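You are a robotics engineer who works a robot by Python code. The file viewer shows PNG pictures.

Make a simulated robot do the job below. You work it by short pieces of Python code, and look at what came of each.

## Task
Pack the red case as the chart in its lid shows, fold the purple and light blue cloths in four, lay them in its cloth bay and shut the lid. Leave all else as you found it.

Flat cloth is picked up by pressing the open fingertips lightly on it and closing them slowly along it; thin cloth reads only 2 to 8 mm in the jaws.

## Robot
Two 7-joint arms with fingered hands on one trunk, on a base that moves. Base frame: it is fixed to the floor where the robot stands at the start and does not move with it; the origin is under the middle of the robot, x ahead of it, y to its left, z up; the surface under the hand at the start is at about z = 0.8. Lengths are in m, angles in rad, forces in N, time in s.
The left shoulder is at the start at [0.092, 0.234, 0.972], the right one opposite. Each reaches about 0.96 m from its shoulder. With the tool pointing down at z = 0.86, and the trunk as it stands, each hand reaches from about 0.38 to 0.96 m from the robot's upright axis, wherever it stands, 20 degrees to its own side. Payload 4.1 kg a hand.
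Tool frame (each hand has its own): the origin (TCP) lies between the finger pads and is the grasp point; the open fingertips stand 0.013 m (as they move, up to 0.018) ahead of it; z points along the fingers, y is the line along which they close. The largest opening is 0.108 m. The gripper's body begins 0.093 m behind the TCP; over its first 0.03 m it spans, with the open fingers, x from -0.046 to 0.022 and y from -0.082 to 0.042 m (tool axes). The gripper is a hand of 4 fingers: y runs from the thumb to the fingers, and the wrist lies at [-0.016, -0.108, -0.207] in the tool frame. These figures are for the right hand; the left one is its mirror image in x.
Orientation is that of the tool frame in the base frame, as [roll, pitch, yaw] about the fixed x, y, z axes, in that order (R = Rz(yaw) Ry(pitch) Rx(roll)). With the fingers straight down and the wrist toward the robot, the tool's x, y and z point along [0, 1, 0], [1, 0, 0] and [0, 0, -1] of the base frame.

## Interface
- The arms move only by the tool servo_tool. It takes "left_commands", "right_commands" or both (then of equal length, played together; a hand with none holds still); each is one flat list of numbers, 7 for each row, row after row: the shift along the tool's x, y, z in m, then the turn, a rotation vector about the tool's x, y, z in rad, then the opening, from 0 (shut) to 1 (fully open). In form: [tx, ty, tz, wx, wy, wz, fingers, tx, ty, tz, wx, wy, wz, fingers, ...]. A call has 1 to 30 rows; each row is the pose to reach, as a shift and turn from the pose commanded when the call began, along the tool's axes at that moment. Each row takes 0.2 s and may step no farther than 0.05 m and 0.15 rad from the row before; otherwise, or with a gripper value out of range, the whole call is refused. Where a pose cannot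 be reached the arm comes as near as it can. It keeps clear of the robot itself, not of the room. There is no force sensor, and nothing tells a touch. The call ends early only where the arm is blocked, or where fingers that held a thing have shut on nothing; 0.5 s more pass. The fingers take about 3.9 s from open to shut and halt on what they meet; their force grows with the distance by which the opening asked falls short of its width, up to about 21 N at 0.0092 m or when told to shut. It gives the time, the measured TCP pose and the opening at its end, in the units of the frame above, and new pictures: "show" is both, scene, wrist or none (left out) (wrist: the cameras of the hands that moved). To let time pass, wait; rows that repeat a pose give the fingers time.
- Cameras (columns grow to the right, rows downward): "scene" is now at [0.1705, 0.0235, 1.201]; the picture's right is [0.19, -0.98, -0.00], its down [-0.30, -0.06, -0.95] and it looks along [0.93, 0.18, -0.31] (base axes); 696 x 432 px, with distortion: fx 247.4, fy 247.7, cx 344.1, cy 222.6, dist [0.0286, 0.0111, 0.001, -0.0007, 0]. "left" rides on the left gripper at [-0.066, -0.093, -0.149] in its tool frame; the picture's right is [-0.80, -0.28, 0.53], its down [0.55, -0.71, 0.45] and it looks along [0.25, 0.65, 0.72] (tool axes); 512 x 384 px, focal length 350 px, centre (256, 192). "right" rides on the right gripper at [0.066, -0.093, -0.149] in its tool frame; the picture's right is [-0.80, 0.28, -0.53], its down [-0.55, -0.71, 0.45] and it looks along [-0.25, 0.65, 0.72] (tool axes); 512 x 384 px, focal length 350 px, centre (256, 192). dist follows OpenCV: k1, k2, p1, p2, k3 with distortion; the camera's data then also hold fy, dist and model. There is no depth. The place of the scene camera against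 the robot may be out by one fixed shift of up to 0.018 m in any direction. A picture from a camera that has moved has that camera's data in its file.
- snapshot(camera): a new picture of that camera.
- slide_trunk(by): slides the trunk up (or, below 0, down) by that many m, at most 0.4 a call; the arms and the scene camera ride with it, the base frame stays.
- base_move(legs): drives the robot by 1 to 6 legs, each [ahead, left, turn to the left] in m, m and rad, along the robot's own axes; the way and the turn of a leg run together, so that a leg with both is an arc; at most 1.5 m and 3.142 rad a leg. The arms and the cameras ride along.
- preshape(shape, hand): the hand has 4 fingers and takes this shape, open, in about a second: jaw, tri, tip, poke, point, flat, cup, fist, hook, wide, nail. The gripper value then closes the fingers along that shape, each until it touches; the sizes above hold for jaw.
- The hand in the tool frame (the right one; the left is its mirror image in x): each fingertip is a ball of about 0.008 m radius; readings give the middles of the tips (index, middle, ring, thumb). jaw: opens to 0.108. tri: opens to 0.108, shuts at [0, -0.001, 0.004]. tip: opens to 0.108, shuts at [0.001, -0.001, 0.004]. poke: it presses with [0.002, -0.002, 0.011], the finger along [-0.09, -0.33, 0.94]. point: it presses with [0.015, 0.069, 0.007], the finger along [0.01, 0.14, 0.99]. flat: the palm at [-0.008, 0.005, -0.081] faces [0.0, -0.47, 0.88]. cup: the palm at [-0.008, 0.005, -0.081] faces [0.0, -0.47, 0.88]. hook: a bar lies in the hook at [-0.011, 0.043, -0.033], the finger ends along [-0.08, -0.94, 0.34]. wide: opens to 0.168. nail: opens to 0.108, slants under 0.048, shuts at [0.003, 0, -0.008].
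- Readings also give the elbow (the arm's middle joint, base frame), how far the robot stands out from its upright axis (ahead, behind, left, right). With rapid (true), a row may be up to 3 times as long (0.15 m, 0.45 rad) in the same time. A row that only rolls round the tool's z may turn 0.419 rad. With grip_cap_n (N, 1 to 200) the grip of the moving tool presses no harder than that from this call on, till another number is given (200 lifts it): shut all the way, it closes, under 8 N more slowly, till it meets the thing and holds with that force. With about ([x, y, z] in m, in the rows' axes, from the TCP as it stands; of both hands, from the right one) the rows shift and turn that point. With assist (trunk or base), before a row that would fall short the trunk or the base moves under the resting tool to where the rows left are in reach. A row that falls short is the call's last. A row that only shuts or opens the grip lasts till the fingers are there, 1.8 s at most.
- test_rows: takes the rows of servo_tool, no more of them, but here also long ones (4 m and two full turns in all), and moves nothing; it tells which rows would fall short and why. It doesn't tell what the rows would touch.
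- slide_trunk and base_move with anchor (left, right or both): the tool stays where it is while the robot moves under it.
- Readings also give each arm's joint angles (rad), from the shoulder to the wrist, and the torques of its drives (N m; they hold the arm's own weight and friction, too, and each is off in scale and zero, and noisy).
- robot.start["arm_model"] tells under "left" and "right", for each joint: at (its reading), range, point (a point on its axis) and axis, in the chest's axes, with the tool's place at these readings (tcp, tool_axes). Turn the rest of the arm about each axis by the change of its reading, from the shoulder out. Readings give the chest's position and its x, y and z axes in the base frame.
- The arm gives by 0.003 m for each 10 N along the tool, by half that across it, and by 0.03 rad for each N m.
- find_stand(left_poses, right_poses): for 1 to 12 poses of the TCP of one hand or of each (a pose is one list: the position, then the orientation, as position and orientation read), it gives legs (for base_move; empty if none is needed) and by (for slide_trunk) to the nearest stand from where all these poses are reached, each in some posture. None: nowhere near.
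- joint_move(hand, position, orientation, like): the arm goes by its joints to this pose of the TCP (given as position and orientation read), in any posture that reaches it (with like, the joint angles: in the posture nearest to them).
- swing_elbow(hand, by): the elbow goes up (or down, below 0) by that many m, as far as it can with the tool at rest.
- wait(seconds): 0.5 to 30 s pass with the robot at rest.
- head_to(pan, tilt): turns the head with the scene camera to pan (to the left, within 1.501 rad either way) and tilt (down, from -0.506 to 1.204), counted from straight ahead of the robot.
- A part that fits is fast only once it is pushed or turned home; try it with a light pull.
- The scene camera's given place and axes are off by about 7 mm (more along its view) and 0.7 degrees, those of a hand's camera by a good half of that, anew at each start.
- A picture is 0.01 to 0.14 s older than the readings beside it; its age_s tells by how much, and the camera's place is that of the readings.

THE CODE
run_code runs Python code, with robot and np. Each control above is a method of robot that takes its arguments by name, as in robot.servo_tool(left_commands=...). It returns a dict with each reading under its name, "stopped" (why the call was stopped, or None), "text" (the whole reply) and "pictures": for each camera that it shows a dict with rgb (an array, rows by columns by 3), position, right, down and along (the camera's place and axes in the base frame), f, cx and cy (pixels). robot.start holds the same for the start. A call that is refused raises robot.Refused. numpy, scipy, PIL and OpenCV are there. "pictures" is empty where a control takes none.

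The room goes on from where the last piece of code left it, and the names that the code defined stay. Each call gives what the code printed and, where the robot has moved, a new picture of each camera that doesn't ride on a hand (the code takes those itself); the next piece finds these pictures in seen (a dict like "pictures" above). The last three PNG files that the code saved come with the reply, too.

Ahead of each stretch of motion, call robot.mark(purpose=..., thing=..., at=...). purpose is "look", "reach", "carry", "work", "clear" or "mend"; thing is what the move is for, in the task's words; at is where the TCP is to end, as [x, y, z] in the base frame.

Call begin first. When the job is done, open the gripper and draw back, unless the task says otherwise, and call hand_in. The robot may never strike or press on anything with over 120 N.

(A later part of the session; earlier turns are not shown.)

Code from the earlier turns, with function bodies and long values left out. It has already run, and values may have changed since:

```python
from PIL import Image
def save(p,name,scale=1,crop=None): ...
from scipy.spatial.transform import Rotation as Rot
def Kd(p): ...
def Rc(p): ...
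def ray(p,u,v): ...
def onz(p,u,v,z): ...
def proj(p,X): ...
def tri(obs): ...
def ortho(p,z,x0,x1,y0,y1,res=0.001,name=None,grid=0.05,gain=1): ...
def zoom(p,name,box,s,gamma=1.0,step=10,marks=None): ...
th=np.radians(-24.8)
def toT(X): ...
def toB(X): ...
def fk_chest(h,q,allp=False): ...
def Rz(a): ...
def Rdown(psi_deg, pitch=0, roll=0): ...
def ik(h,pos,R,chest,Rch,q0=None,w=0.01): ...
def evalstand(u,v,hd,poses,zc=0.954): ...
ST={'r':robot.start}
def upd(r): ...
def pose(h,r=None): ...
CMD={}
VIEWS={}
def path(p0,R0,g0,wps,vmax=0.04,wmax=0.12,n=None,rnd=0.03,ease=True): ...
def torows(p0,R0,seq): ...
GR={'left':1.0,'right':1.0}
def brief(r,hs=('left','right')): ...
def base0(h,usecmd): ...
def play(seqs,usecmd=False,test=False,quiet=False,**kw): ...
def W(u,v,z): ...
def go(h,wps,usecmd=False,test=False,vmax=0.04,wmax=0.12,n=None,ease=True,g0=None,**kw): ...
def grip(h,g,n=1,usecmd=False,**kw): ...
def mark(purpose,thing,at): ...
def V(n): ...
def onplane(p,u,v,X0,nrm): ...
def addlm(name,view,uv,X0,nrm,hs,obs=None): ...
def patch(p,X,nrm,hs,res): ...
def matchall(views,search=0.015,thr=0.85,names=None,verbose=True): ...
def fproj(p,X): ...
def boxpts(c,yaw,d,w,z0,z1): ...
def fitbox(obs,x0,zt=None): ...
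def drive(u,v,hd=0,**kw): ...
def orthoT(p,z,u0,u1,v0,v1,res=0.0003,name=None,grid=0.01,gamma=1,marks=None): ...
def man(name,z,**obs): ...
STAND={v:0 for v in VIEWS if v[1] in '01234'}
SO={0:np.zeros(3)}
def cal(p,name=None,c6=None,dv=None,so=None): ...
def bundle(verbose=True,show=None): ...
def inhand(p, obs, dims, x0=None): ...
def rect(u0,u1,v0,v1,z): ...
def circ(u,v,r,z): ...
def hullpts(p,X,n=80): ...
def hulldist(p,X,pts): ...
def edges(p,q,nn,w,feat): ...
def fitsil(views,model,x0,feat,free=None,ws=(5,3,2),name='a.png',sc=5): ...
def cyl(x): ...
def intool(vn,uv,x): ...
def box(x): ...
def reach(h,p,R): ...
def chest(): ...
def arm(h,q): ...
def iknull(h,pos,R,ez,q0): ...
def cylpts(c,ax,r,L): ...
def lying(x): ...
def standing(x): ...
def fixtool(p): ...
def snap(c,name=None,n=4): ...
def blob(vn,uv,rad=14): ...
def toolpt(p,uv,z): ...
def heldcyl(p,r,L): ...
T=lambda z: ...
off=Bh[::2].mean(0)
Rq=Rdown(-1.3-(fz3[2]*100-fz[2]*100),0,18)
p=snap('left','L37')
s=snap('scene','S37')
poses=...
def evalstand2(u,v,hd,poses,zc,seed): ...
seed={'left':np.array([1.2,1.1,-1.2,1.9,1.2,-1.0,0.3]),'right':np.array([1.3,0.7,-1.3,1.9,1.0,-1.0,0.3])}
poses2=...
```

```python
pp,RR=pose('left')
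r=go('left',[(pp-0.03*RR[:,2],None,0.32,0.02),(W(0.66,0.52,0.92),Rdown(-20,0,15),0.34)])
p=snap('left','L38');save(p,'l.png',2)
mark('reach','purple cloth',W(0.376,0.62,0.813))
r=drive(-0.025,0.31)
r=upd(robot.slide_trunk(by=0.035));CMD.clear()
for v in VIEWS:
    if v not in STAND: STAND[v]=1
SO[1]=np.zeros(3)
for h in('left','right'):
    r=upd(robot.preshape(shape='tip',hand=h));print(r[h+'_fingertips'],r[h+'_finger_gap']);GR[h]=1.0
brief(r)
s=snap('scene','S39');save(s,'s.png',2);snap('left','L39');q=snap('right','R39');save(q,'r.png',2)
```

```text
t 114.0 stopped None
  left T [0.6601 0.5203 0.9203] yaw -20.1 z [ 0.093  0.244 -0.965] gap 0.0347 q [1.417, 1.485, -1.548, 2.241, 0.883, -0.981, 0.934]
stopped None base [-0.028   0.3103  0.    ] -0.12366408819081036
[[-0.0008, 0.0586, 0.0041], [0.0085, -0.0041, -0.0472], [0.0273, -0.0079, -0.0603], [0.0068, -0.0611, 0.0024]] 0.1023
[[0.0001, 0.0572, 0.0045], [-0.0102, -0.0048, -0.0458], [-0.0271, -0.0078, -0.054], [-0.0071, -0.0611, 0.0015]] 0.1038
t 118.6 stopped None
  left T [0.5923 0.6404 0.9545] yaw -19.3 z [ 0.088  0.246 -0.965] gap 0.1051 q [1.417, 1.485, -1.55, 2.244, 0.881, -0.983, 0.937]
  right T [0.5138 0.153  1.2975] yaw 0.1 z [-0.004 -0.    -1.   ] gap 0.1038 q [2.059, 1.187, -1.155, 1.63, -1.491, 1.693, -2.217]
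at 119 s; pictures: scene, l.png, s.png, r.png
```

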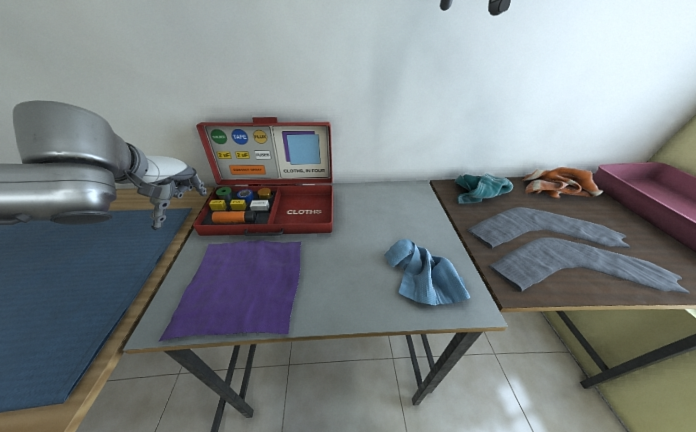

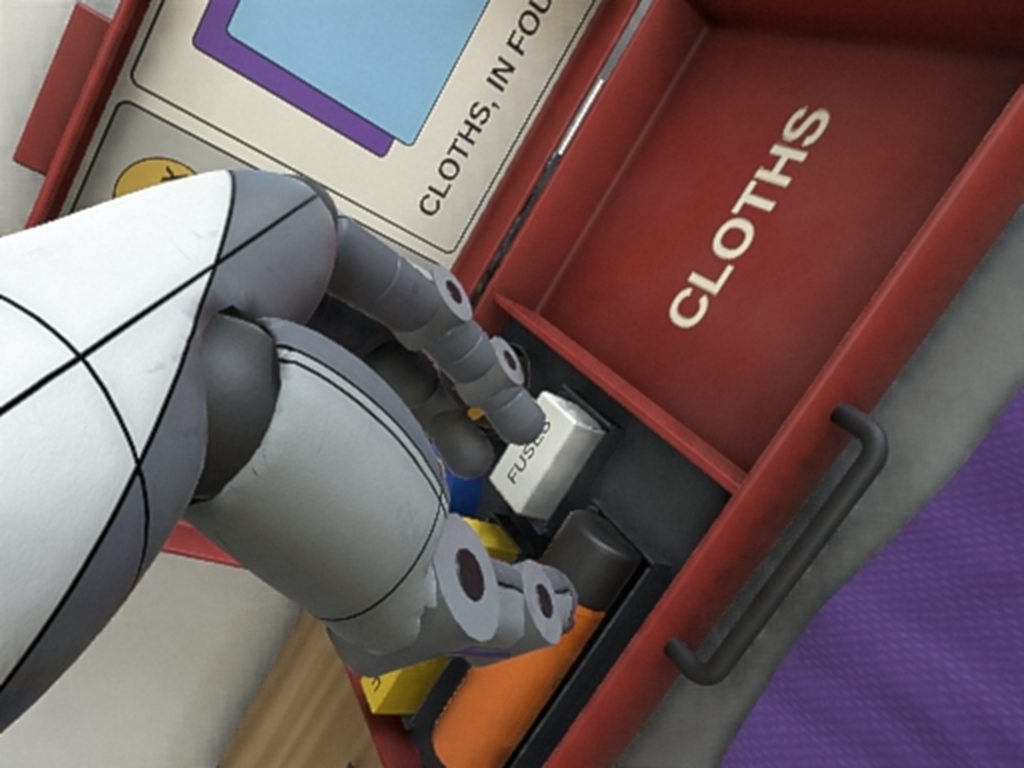

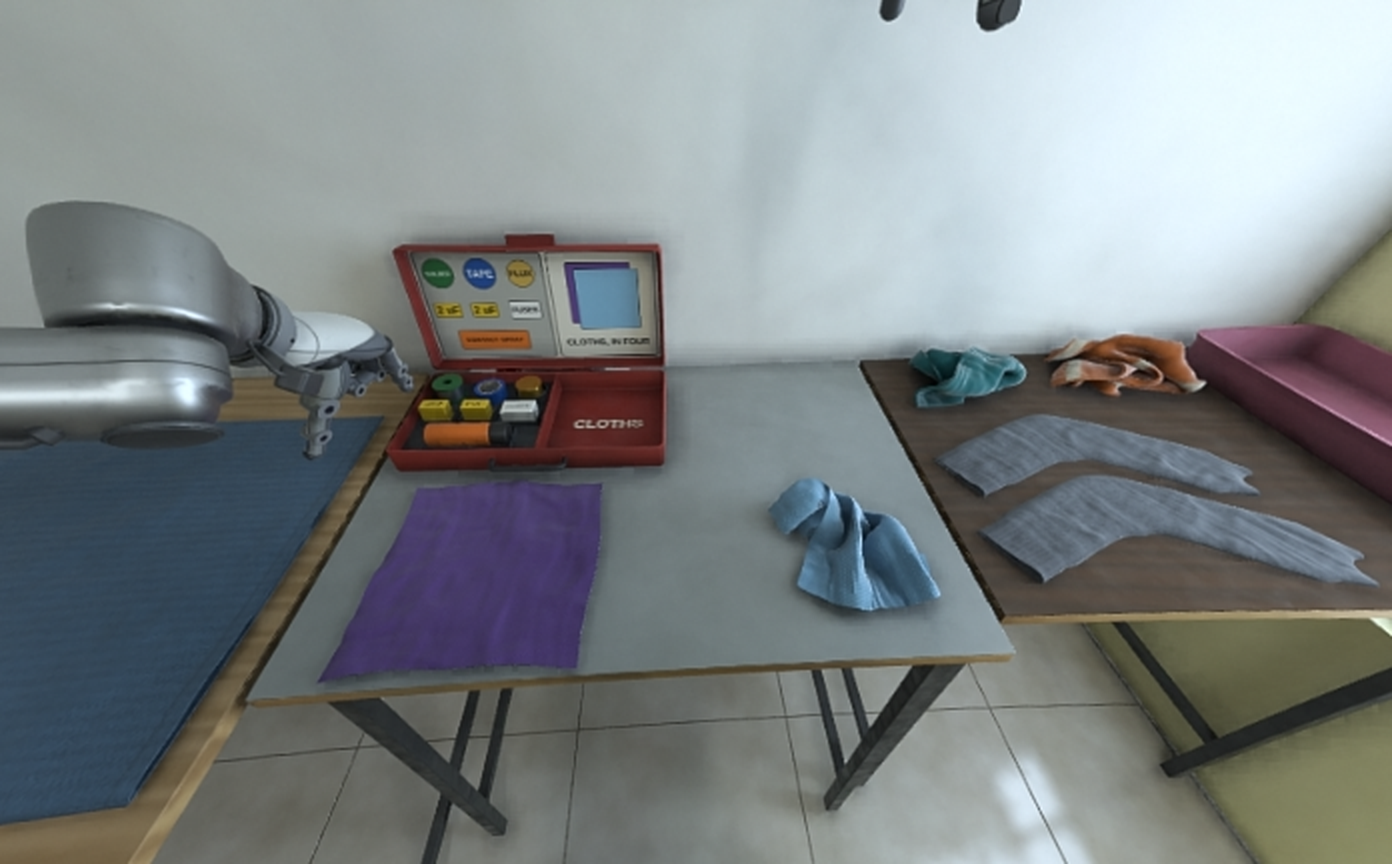

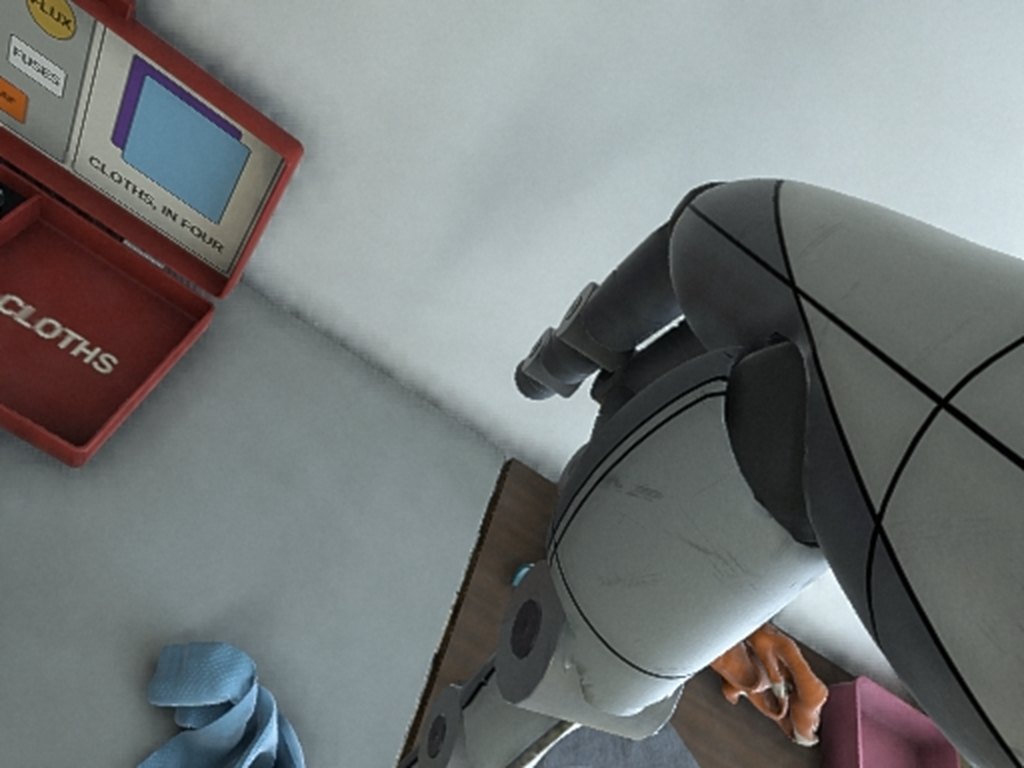

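```python
RL=Rdown(-90,0,22);RR_=Rdown(90,0,-22)
tgt=W(0.385,0.415,0.95)
c,Rch=chest();q1,e,er=ik('right',tgt,RR_,c,Rch,np.array([1.2,0.5,-1.6,2.1,0.4,-1.1,0.45]));print(q1,e,er)
q0=np.array(ST['r']['right_joint angles'])
for t in np.linspace(0,1,7):
    q=q0+(q1-q0)*t;T_,A,pts=fk_chest('right',q,True);print(toT(Rch@T_+c).round(2),arm('right',q)[[3,5]].round(2).tolist())
mark('reach','purple cloth',W(0.376,0.436,0.813))
try:
    r=upd(robot.joint_move(hand='right',position=tgt.tolist(),orientation=Rot.from_matrix(RR_).as_euler('xyz').tolist(),like=q1.tolist()));CMD.clear();brief(r);print(toT(r['right_elbow']))
    q=snap('right','R40');save(q,'r.png',2)
except robot.Refused as e: print(e)
```

```text
[ 1.4331  0.5919 -1.3706  2.4753  0.7675 -1.1956  0.6113] 2.5664034457179026e-06 6.9057905191782e-06
[0.51 0.15 1.3 ] [[0.29, -0.15, 1.37], [0.4, 0.14, 1.51]]
[0.44 0.33 1.26] [[0.33, -0.12, 1.35], [0.4, 0.18, 1.44]]
[0.37 0.43 1.29] [[0.37, -0.1, 1.31], [0.4, 0.22, 1.38]]
[0.38 0.48 1.32] [[0.39, -0.08, 1.27], [0.39, 0.25, 1.33]]
[0.44 0.5  1.26] [[0.42, -0.06, 1.23], [0.38, 0.27, 1.27]]
[0.45 0.48 1.11] [[0.43, -0.04, 1.18], [0.36, 0.29, 1.21]]
[0.38 0.41 0.95] [[0.44, -0.01, 1.13], [0.32, 0.31, 1.15]]
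t 123.1 stopped None
  left T [0.5924 0.6412 0.9547] yaw -19.3 z [ 0.088  0.246 -0.965] gap 0.1051 q [1.421, 1.487, -1.553, 2.244, 0.881, -0.981, 0.939]
  right T [0.3854 0.4154 0.9506] yaw 90.1 z [ 0.372 -0.001 -0.928] gap 0.1038 q [1.431, 0.59, -1.363, 2.484, 0.771, -1.206, 0.611]
[ 0.4385 -0.0144  1.126 ]
at 123 s; pictures: scene, r.png
```

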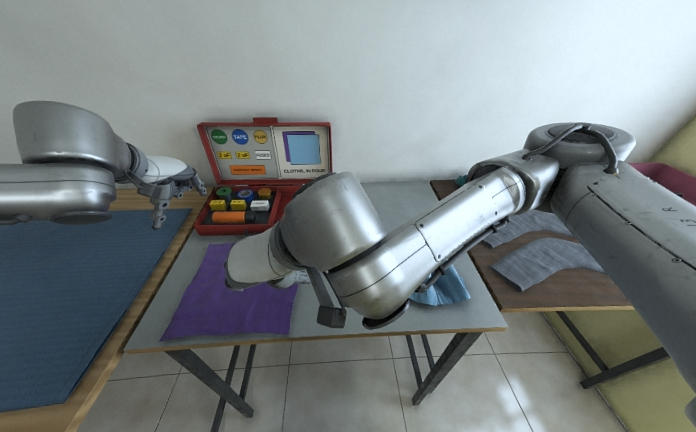

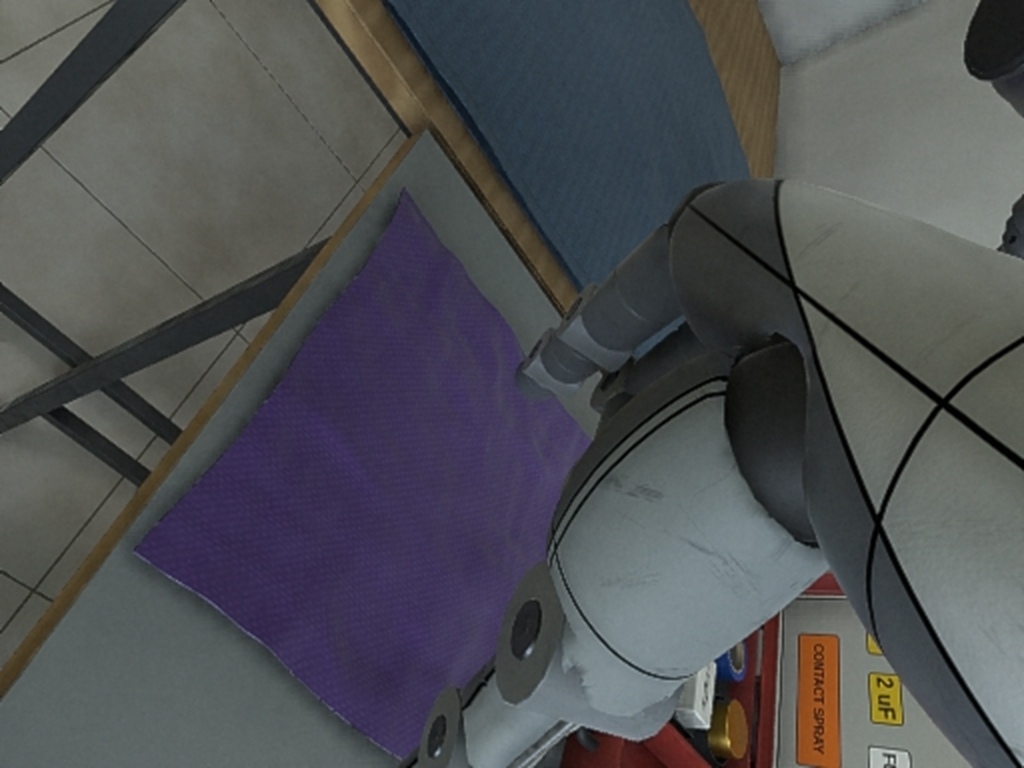

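```python
def go2(wl,wr,usecmd=False,test=False,vmax=0.04,wmax=0.12,n=None,ease=True,**kw):
    b={h:base0(h,usecmd) for h in('left','right')};w={'left':wl,'right':wr}
    N=n or max(len(path(*b[h],GR[h],w[h],vmax,wmax,None,ease=ease)) for h in w)
    return play({h:path(*b[h],GR[h],w[h],vmax,wmax,N,ease=ease) for h in w},usecmd,test,**kw)
wl=[(W(0.45,0.63,0.89),Rdown(-70,0,22),0.4),(W(0.372,0.62,0.845),RL,0.34)]
wr=[(W(0.372,0.436,0.845),RR_,0.34)]
go2(wl+[(W(0.376,0.62,0.812),RL,0.34)],wr+[(W(0.376,0.436,0.812),RR_,0.34)],test=True)
```

```text
13 rows: left hand would fall short: row 10, 11 (row 10: joint 3, 4 at its end (1 is at the shoulder); short by 0.009 m and 0.035 rad; another posture of the arm reaches the last pose; with assist the robot looks for a place from which the rows are in reach)
left fingertips at the last pose, as now bent (base frame): [[0.577, 0.349, 0.809], [0.594, 0.412, 0.863], [0.607, 0.411, 0.877], [0.633, 0.457, 0.812]]
right fingertips at the last pose, as now bent (base frame): [[0.55, 0.289, 0.807], [0.513, 0.239, 0.861], [0.523, 0.23, 0.877], [0.505, 0.18, 0.812]]
at 123 s; pictures: scene
```

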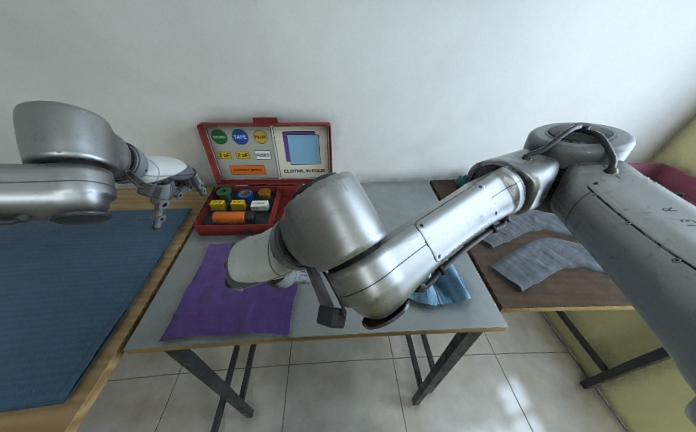

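```python
for rl in (15,10,5):
    R_=Rdown(-90,0,rl)
    wl=[(W(0.45,0.63,0.88),Rdown(-70,0,rl),0.4),(W(0.378,0.62,0.84),R_,0.34),(W(0.376,0.62,0.812),R_,0.34),(W(0.376,0.605,0.812),R_,0.0),(W(0.385,0.605,0.86),R_,0.0),(W(0.44,0.605,0.92),Rdown(-90,0,rl-8),0),(W(0.52,0.605,0.92),Rdown(-90,0,-10),0),(W(0.6,0.605,0.84),Rdown(-90,0,-22),0)]
    print(rl);go('left',wl,test=True)
wr=[(W(0.376,0.436,0.812),RR_,0.34),(W(0.376,0.45,0.812),RR_,0.0),(W(0.385,0.45,0.86),RR_,0.0),(W(0.44,0.45,0.92),Rdown(90,0,-10),0),(W(0.52,0.45,0.92),Rdown(90,0,10),0),(W(0.6,0.45,0.84),Rdown(90,0,22),0)]
go('right',wr,test=True)
```

```text
15
22 rows: left hand would fall short: row 13 (row 13: joint 3, 4 at its end (1 is at the shoulder); short by 0.008 m and 0.017 rad; another posture of the arm reaches the last pose; with assist the robot looks for a place from which the rows are in reach)
left fingertips at the last pose, as now bent (base frame): [[0.772, 0.242, 0.837], [0.826, 0.289, 0.884], [0.845, 0.284, 0.886], [0.829, 0.35, 0.836]]
10
21 rows: every row is in reach
left fingertips at the last pose, as now bent (base frame): [[0.772, 0.242, 0.837], [0.826, 0.289, 0.884], [0.845, 0.284, 0.886], [0.829, 0.35, 0.836]]
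5
22 rows: every row is in reach
left fingertips at the last pose, as now bent (base frame): [[0.772, 0.242, 0.837], [0.826, 0.289, 0.884], [0.845, 0.284, 0.886], [0.829, 0.35, 0.836]]
15 rows: every row is in reach
right fingertips at the last pose, as now bent (base frame): [[0.755, 0.209, 0.836], [0.756, 0.141, 0.883], [0.773, 0.129, 0.886], [0.713, 0.099, 0.836]]
at 123 s; pictures: scene
```

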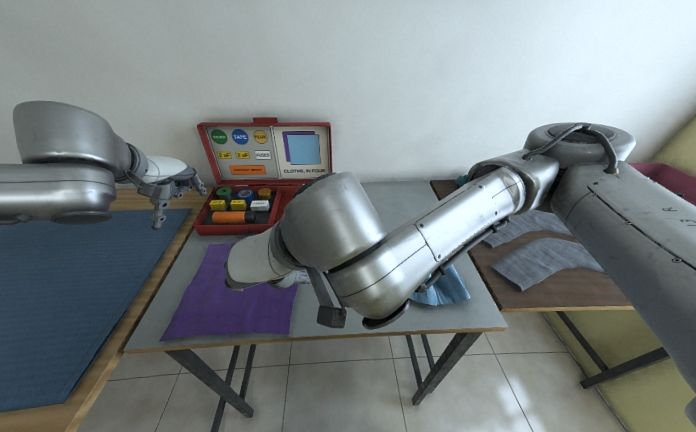

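```python
RL=Rdown(-90,0,10);RR_=Rdown(90,0,-14)
wl=[(W(0.45,0.63,0.88),Rdown(-70,0,10),0.4),(W(0.376,0.62,0.838),RL,0.34)]
wr=[(W(0.376,0.436,0.838),RR_,0.34)]
r=go2(wl,wr);print(r['left_fingertips'],r['right_fingertips'])
p=snap('left','L41');q=snap('right','R41');s=snap('scene','S41')
def tipsW(p,idx=(0,3)): return [p['tp']+p['tR']@np.array(p['tips'][i]) for i in idx]
zoom(p,'l.png',(0,0,512,384),2,0.8,step=50,marks=tipsW(p));zoom(q,'r.png',(0,0,512,384),2,0.8,step=50,marks=tipsW(q))
```

```text
t 126.0 stopped None
  left T [0.3762 0.6192 0.8383] yaw -89.8 z [ 0.173 -0.006 -0.985] gap 0.0372 q [1.276, 1.768, -1.703, 2.492, 1.817, -0.482, -0.953]
  right T [0.3758 0.4358 0.8378] yaw 89.8 z [ 0.248 -0.004 -0.969] gap 0.0363 q [1.218, 0.49, -1.501, 2.33, 0.614, -1.112, 0.567]
[[0.0002, 0.0256, 0.0041], [0.0086, -0.0042, -0.0507], [0.0279, -0.008, -0.0585], [0.0025, -0.027, 0.003]] [[0.0006, 0.0225, 0.0039], [-0.0088, -0.0041, -0.0521], [-0.027, -0.0069, -0.0609], [-0.0014, -0.0246, 0.0021]]
at 126 s; pictures: scene, l.png, r.png
```

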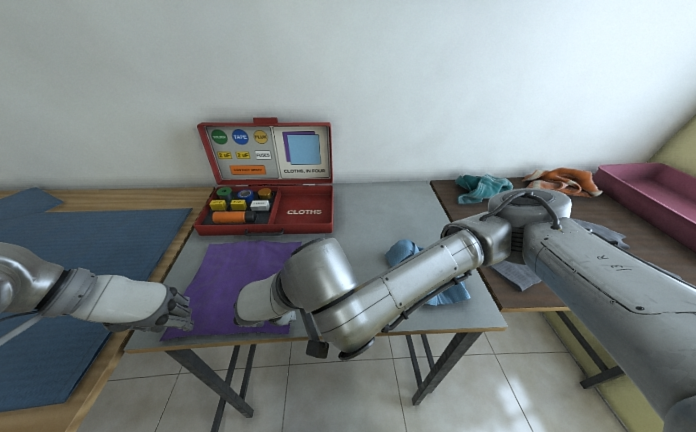

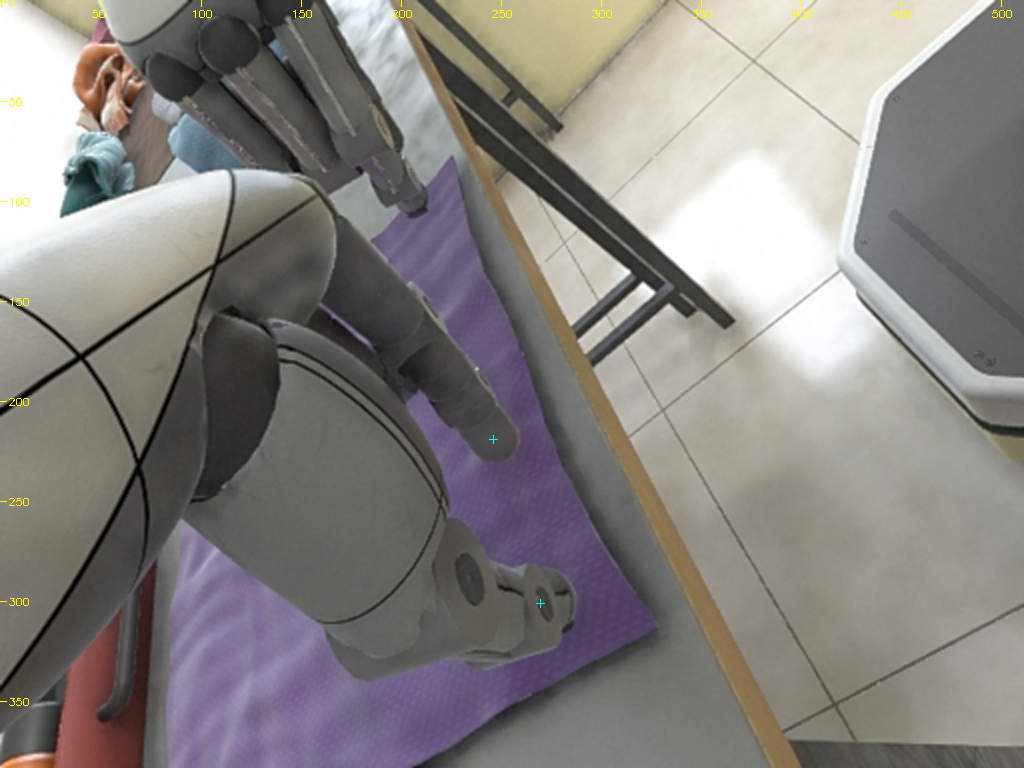

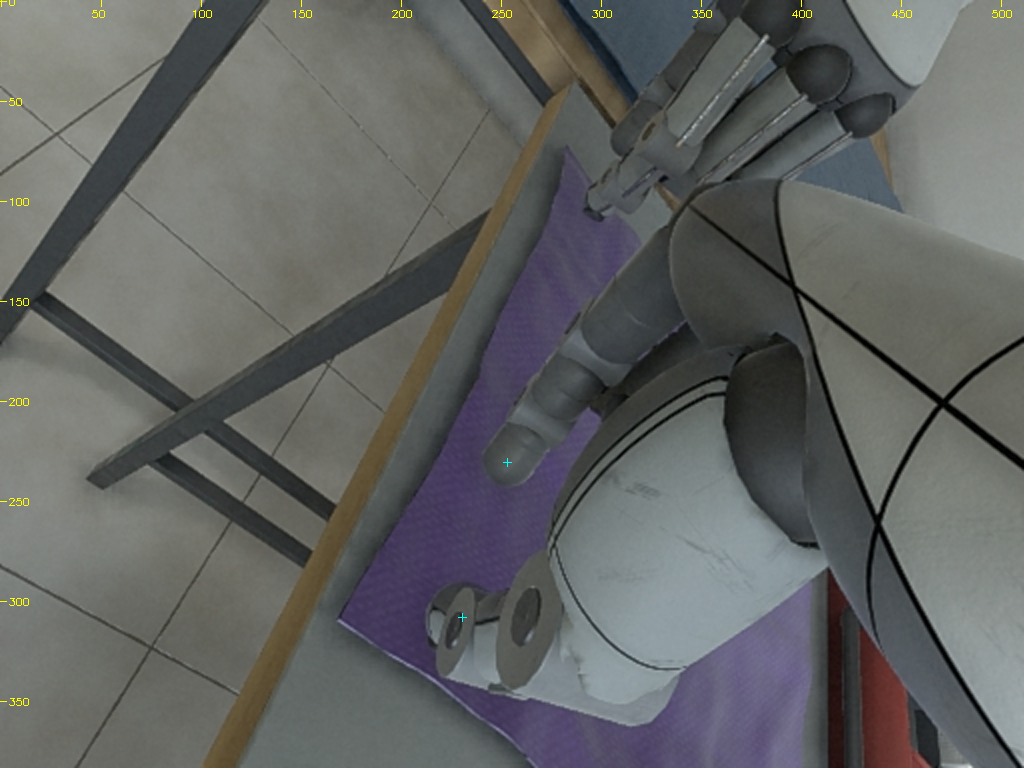

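```python
for a,b in [((328.5,314.5),(283,72.5)),((226.5,77.5),(168.3,311))]:
    X,e=tri([(p,*a),(q,*b)]);print(toT(X),e)
i1=orthoT(p,0.804,0.34,0.46,0.54,0.70,0.00025,None,gamma=0.8);i2=orthoT(q,0.804,0.34,0.46,0.36,0.52,0.00025,None,gamma=0.6)
Image.fromarray(np.concatenate([i1,i2[:i1.shape[0]]],1)).save('o.png')
print(r['left_joint torques'],r['right_joint torques'])
```

```text
[0.3673 0.6562 0.8049] [array([ 1.3, -0.5]), array([0.7, 0.4])]
[0.3653 0.4065 0.804 ] [array([ 0.3, -0.1]), array([0.6, 0.3])]
[11.15, 6.78, 8.56, 2.28, -0.74, 0.38, 0.06] [19.13, 2.6, 7.9, 3.0, -1.47, 0.45, 0.14]
at 126 s; pictures: o.png
```

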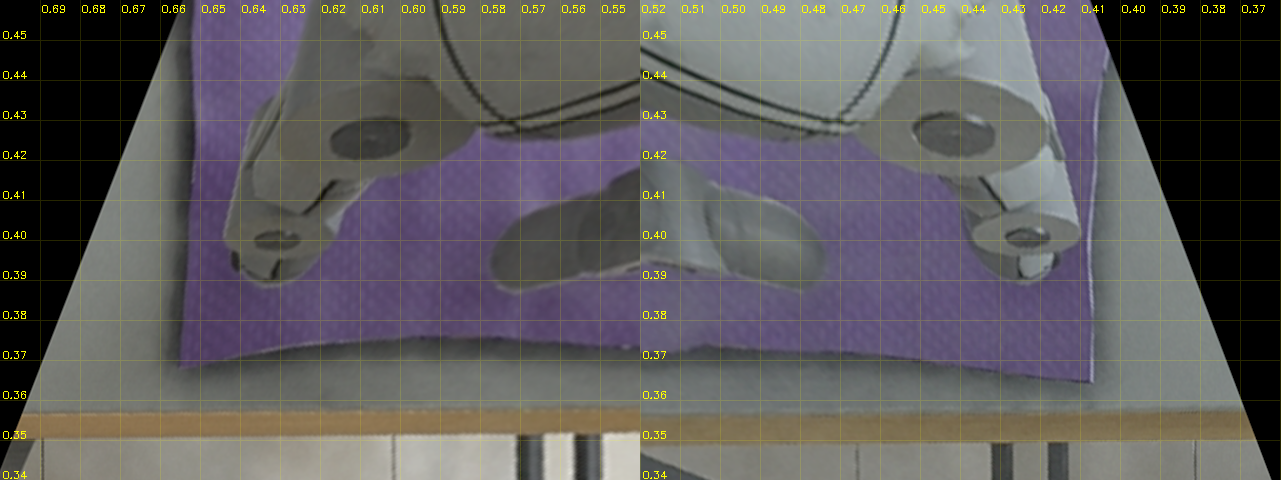

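```python
RL=Rdown(-90,1.5,10);RR_=Rdown(90,2.2,-14)
r=go2([(W(0.3845,0.6195,0.8135),RL,0.34)],[(W(0.381,0.441,0.8135),RR_,0.34)],vmax=0.008,grip_cap_n=20)
print(r['left_fingertips'],r['right_fingertips']);print(r['left_joint torques'],r['right_joint torques'])
p=snap('left','L42');q=snap('right','R42');print(toT(p['tp']),toT(q['tp']),toT(np.array(tipsW(p)+tipsW(q))))
zoom(p,'l.png',(170,130,370,350),4,0.8);zoom(q,'r.png',(140,130,340,350),4,0.6)
```

```text
t 127.5 stopped None
  left T [0.3842 0.62   0.8139] yaw -90.3 z [ 0.177 -0.018 -0.984] gap 0.0366 q [1.278, 1.71, -1.775, 2.438, 1.813, -0.424, -1.004]
  right T [0.3805 0.4413 0.8139] yaw 89.9 z [ 0.24   0.041 -0.97 ] gap 0.0391 q [1.147, 0.489, -1.52, 2.278, 0.541, -1.042, 0.538]
[[-0.0002, 0.0263, 0.0038], [0.0086, -0.0042, -0.0507], [0.0279, -0.008, -0.0585], [0.0025, -0.027, 0.003]] [[0.0004, 0.0257, 0.0042], [-0.0087, -0.0044, -0.0517], [-0.0263, -0.0087, -0.0599], [-0.0021, -0.0261, 0.003]]
[11.15, 6.4, 7.61, 2.34, -0.7, 0.24, 0.09] [18.44, 2.44, 7.49, 3.14, -1.1, 0.41, 0.1]
[0.3851 0.6204 0.8143] [0.3801 0.442  0.814 ] [[0.3854 0.594  0.811 ]
 [0.3882 0.6473 0.8113]
 [0.3808 0.4678 0.8109]
 [0.3828 0.416  0.8106]]
at 127 s; pictures: scene, l.png, r.png
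```

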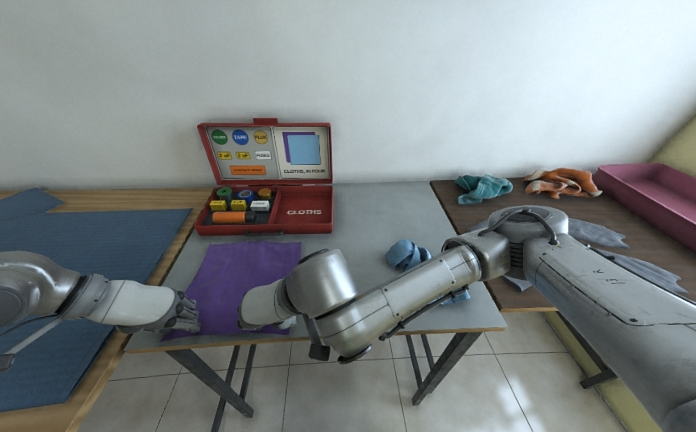

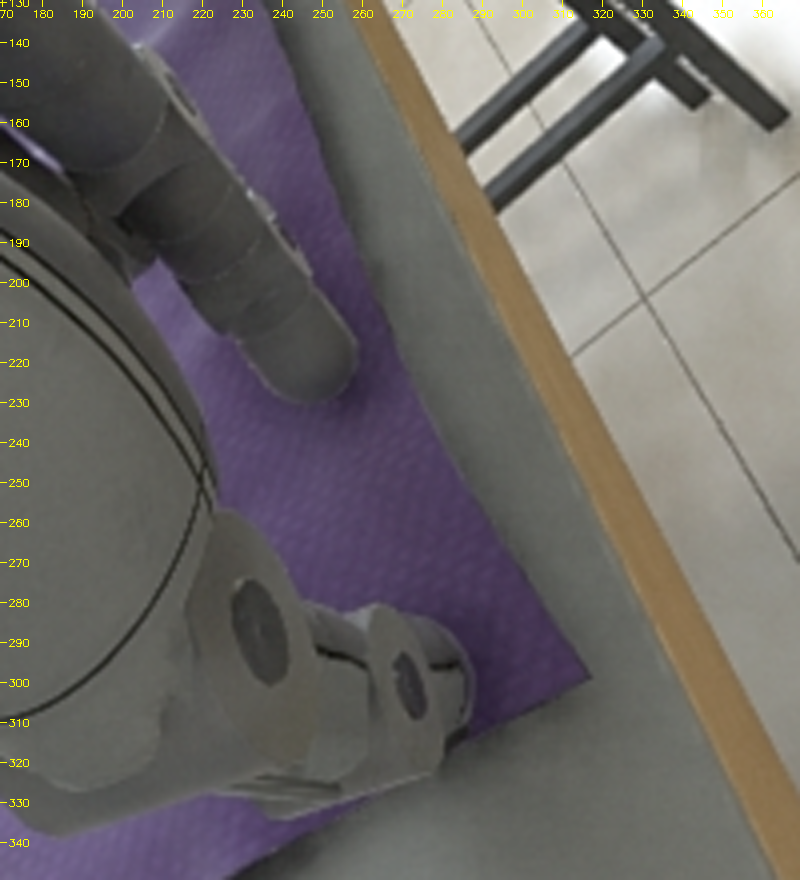

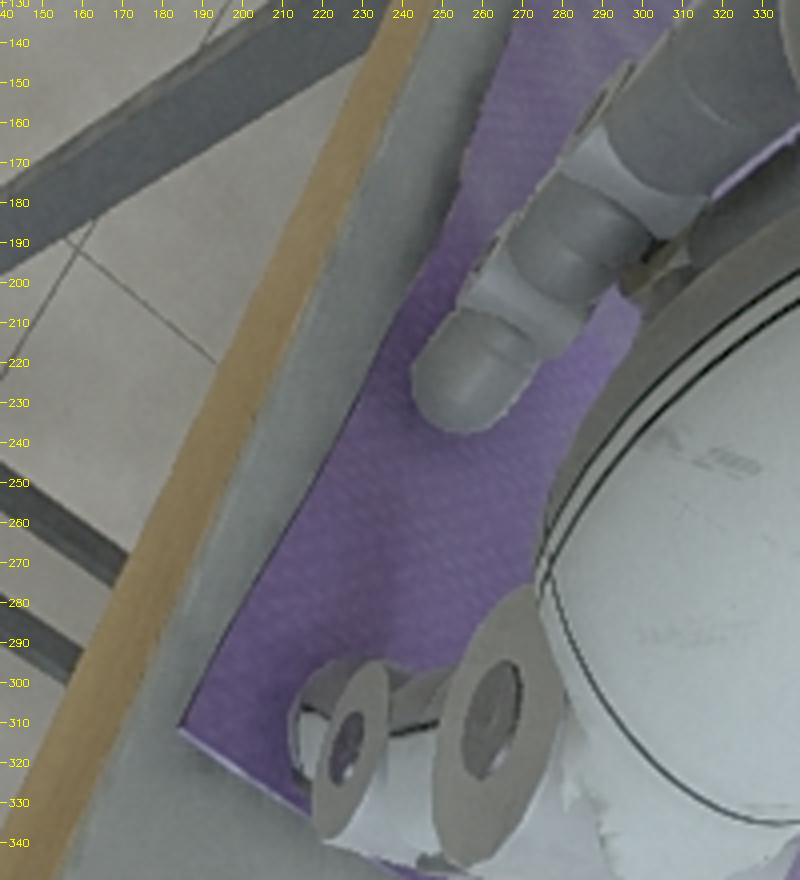

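```python
r=go2([(W(0.3835,0.6195,0.8113),RL,0.34)],[(W(0.381,0.441,0.8113),RR_,0.34)],usecmd=True,n=1,ease=False)
print(r['left_fingertips'],r['right_fingertips']);print(r['left_joint torques'],r['right_joint torques'])
p=snap('left','L43');q=snap('right','R43');print(toT(p['tp']),toT(q['tp']),toT(np.array(tipsW(p)+tipsW(q))))
zoom(p,'l.png',(170,130,370,350),4,0.8);zoom(q,'r.png',(140,130,340,350),4,0.6)
```

```text
t 128.2 stopped None
  left T [0.3843 0.6201 0.8132] yaw -90.3 z [ 0.179 -0.016 -0.984] gap 0.0394 q [1.276, 1.709, -1.777, 2.436, 1.81, -0.422, -1.005]
  right T [0.3805 0.4412 0.8143] yaw 89.9 z [ 0.24   0.037 -0.97 ] gap 0.0375 q [1.148, 0.487, -1.52, 2.278, 0.545, -1.044, 0.538]
[[-0.0002, 0.0263, 0.0038], [0.0086, -0.0042, -0.0507], [0.0279, -0.008, -0.0585], [0.0025, -0.027, 0.003]] [[0.0004, 0.0257, 0.0042], [-0.0087, -0.0044, -0.0517], [-0.0263, -0.0087, -0.0599], [-0.0021, -0.0261, 0.003]]
[8.91, 6.14, 6.61, 2.27, -0.36, -0.05, 0.09] [17.31, 2.12, 5.43, 1.75, -0.56, -0.06, 0.15]
[0.3851 0.6202 0.8136] [0.3802 0.4418 0.8143] [[0.3854 0.5938 0.8103]
 [0.3883 0.6471 0.8106]
 [0.3809 0.4677 0.8111]
 [0.3829 0.4158 0.8109]]
at 128 s; pictures: scene, l.png, r.png
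```

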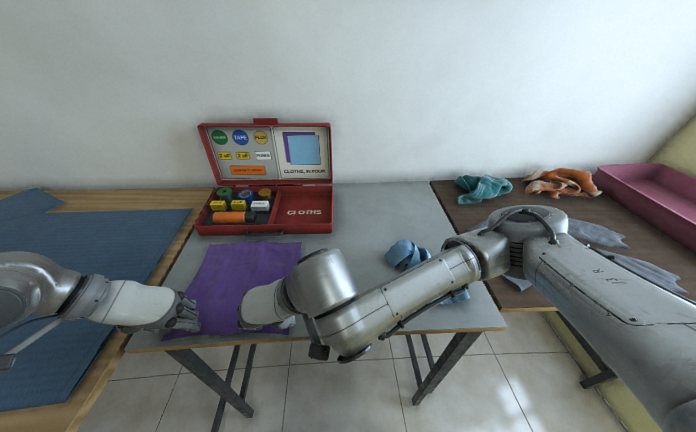

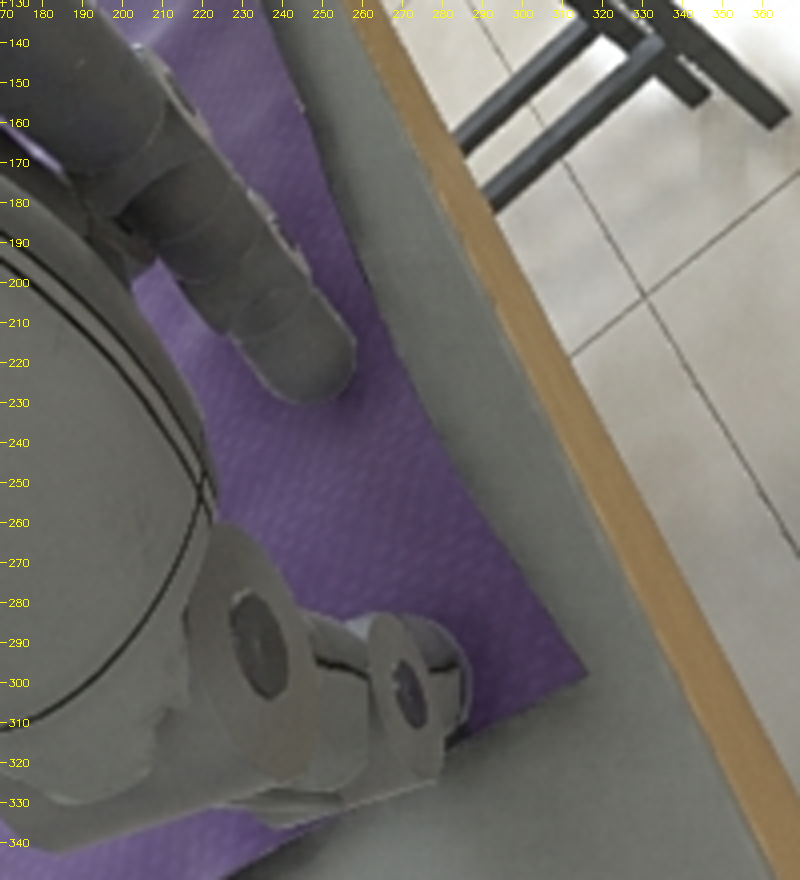

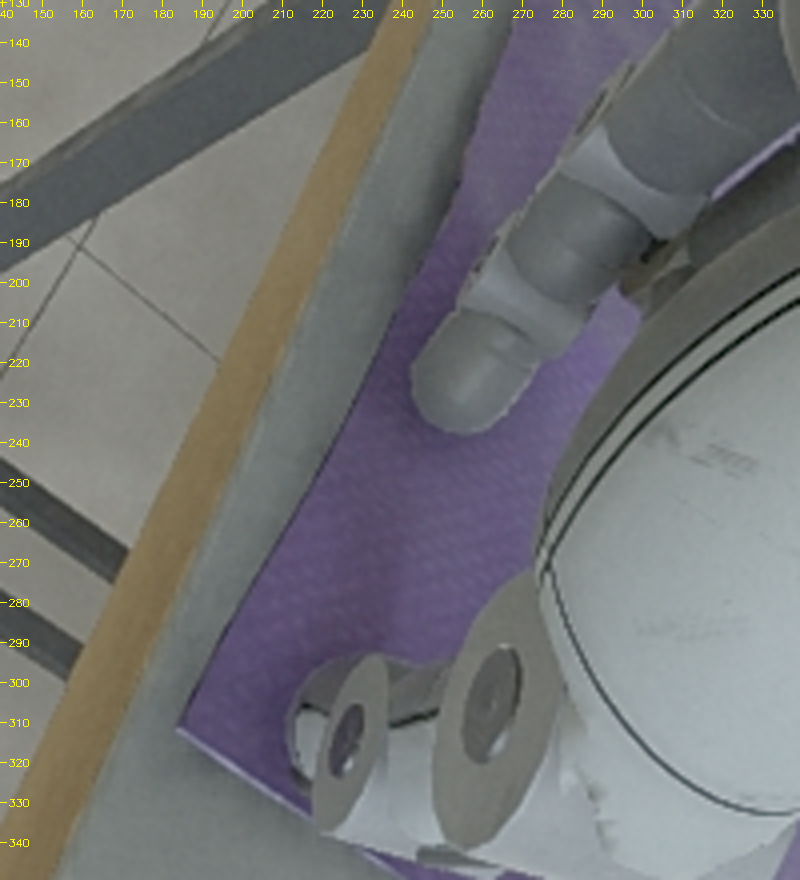

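```python
mark('work','purple cloth',W(0.384,0.602,0.812))
def pinchseq(h,d,g0,n=10,extra=2,rise=0.0005):
    p0,R0=CMD[h]
    return [(p0+np.array(d)*min(1,k/n)+[0,0,rise*min(1,k/n)],R0,g0*max(0,1-k/n)) for k in range(1,n+1+extra)]
r=play({'left':pinchseq('left',toB([0,-0.017,0]),0.34),'right':pinchseq('right',toB([0,0.017,0]),0.34)},usecmd=True,grip_cap_n=20)
print(r['left_fingertips'],r['right_fingertips']);print(r['left_joint torques'],r['right_joint torques'])
p=snap('left','L44');q=snap('right','R44')
zoom(p,'l.png',(140,40,380,350),3.3,0.8);zoom(q,'r.png',(130,40,370,350),3.3,0.6)
```

```text
t 131.1 stopped None
  left T [0.3835 0.6025 0.8129] yaw -90.3 z [ 0.177 -0.02  -0.984] gap 0.0077 q [1.271, 1.681, -1.785, 2.468, 1.681, -0.398, -0.871]
  right T [0.3803 0.4579 0.8153] yaw 89.9 z [ 0.24   0.039 -0.97 ] gap 0.0 q [1.159, 0.443, -1.513, 2.244, 0.552, -1.051, 0.545]
[[-0.0022, 0.0067, 0.0027], [0.0091, -0.0033, -0.0631], [0.0271, -0.0049, -0.07], [-0.0011, -0.0082, 0.0025]] [[0.0018, 0.0053, 0.005], [-0.0087, -0.0044, -0.0517], [-0.0274, -0.0069, -0.0599], [0.0013, -0.0059, 0.0051]]
[10.77, 6.42, 7.27, 2.82, -0.44, 0.14, 0.05] [17.21, 2.42, 5.63, 1.15, -0.59, 0.2, 0.07]
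at 132 s; pictures: scene, l.png, r.png
```

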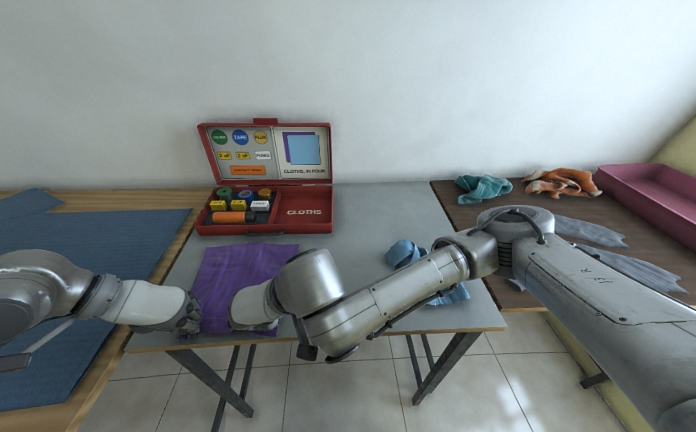

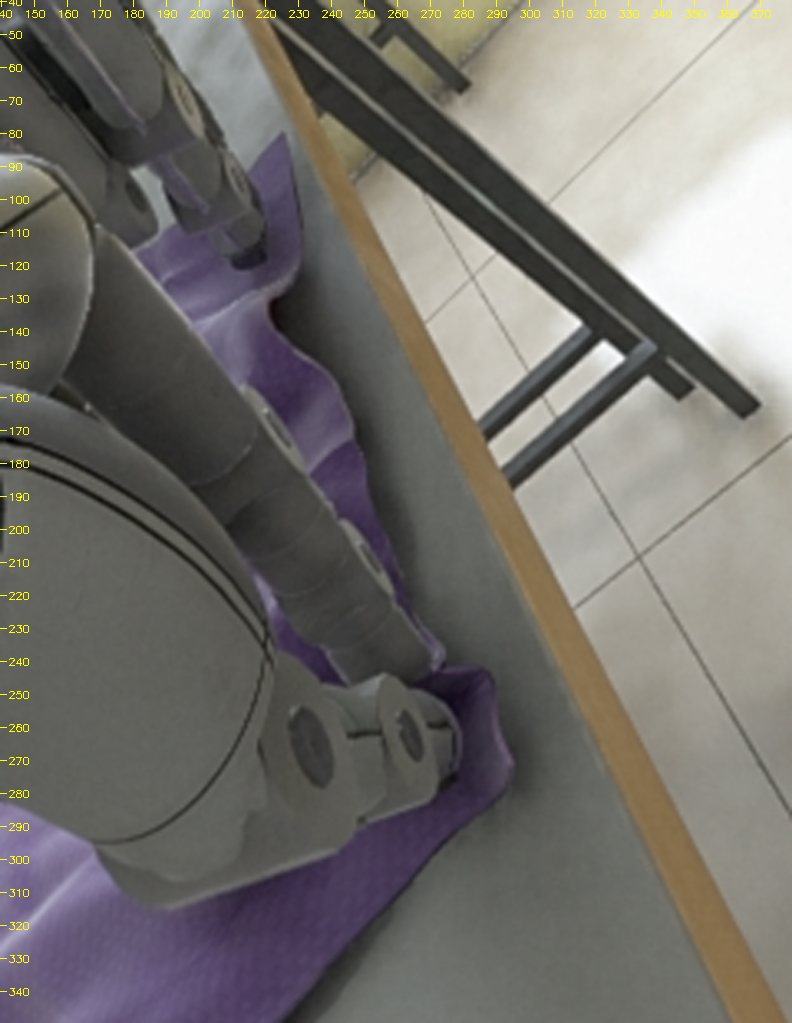

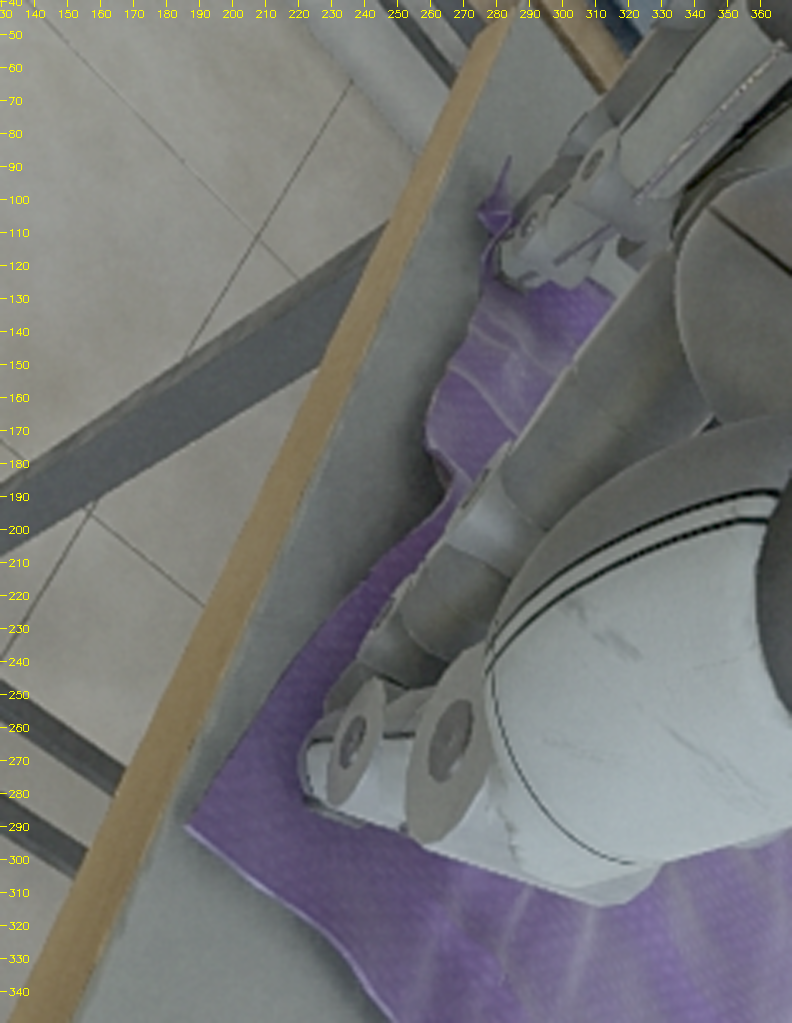

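```python
s=snap('scene','S44')
X,e=tri([(p,225,80),(q,186,290)]);print(toT(X),e)
i2=orthoT(q,0.804,0.34,0.50,0.38,0.66,0.00027,'o.png',gamma=0.6)
orthoT(s,0.804,0.32,0.70,0.33,0.75,0.0005,'o2.png',grid=0.02,gamma=0.8)
```

```text
[0.3624 0.4329 0.8033] [array([ 1.2, -0.5]), array([2.2, 1. ])]
at 134 s; pictures: o.png, o2.png
```

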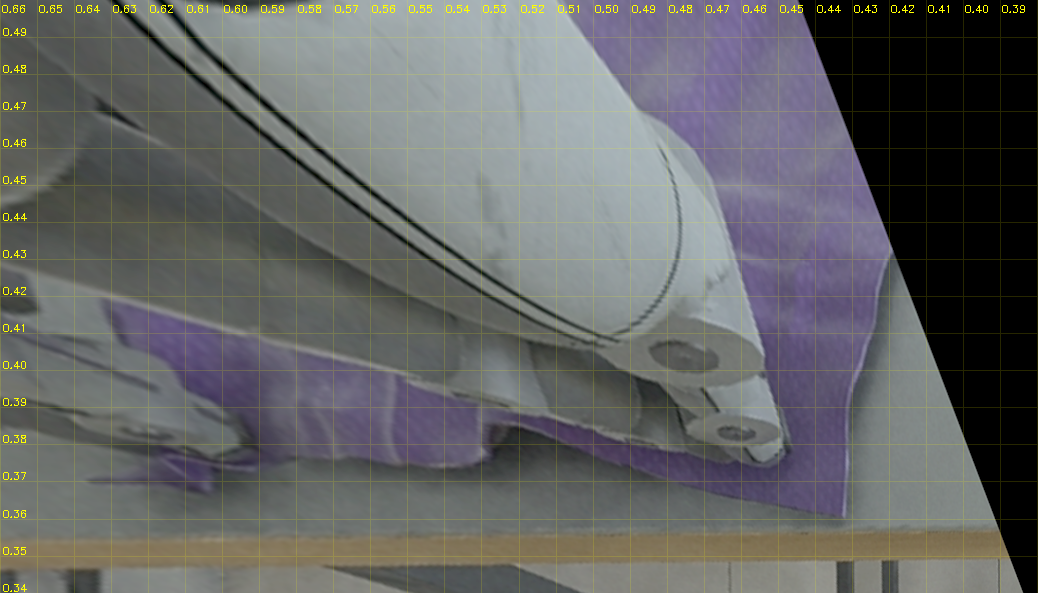

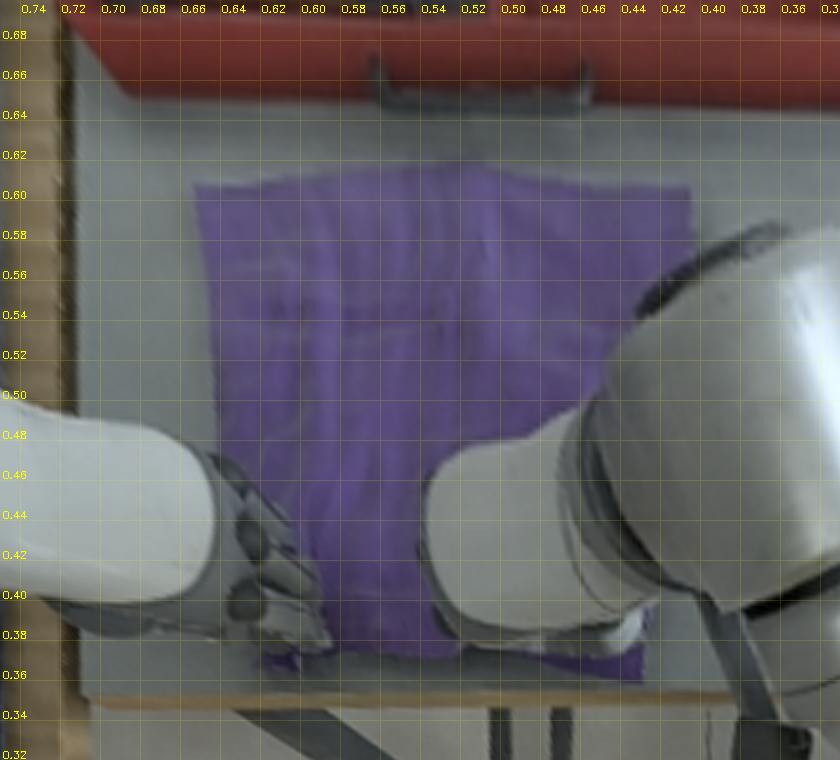

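```python
mark('mend','purple cloth',W(0.387,0.467,0.812))
RR_=Rdown(90,-0.5,-14)
p0,R0=CMD['right']
seq=[(p0+[0,0,0.008],R0,0.0),(p0+[0,0,0.016],R0,0.1)]+[(W(0.384,0.464,0.829),RR_,g) for g in (0.2,0.3,0.34,0.34)]+[(W(0.387,0.467,z),RR_,0.34) for z in (0.825,0.82,0.815,0.8105,0.8105)]
r=play({'right':seq},usecmd=True)
print(r['left_finger_gap'],r['right_fingertips']);print(r['right_joint torques'])
q=snap('right','R45');p=snap('left','L45');print(toT(np.array(tipsW(q))))
zoom(p,'l.png',(140,40,380,350),3.3,0.8);zoom(q,'r.png',(130,40,370,350),3.3,0.6)
```

```text
t 137.9 stopped None
  right T [0.3868 0.4681 0.8135] yaw 89.9 z [ 0.241  0.003 -0.971] gap 0.036 q [1.194, 0.408, -1.511, 2.201, 0.602, -1.066, 0.534]
0.0062 [[-0.0003, 0.0262, 0.0032], [-0.0103, -0.0031, -0.0502], [-0.0274, -0.0069, -0.0599], [-0.0018, -0.0254, 0.0033]]
[16.89, 2.58, 5.89, 2.08, -0.53, 0.02, 0.1]
[[0.3875 0.495  0.8106]
 [0.3889 0.4434 0.8108]]
at 138 s; pictures: scene, l.png, r.png
```

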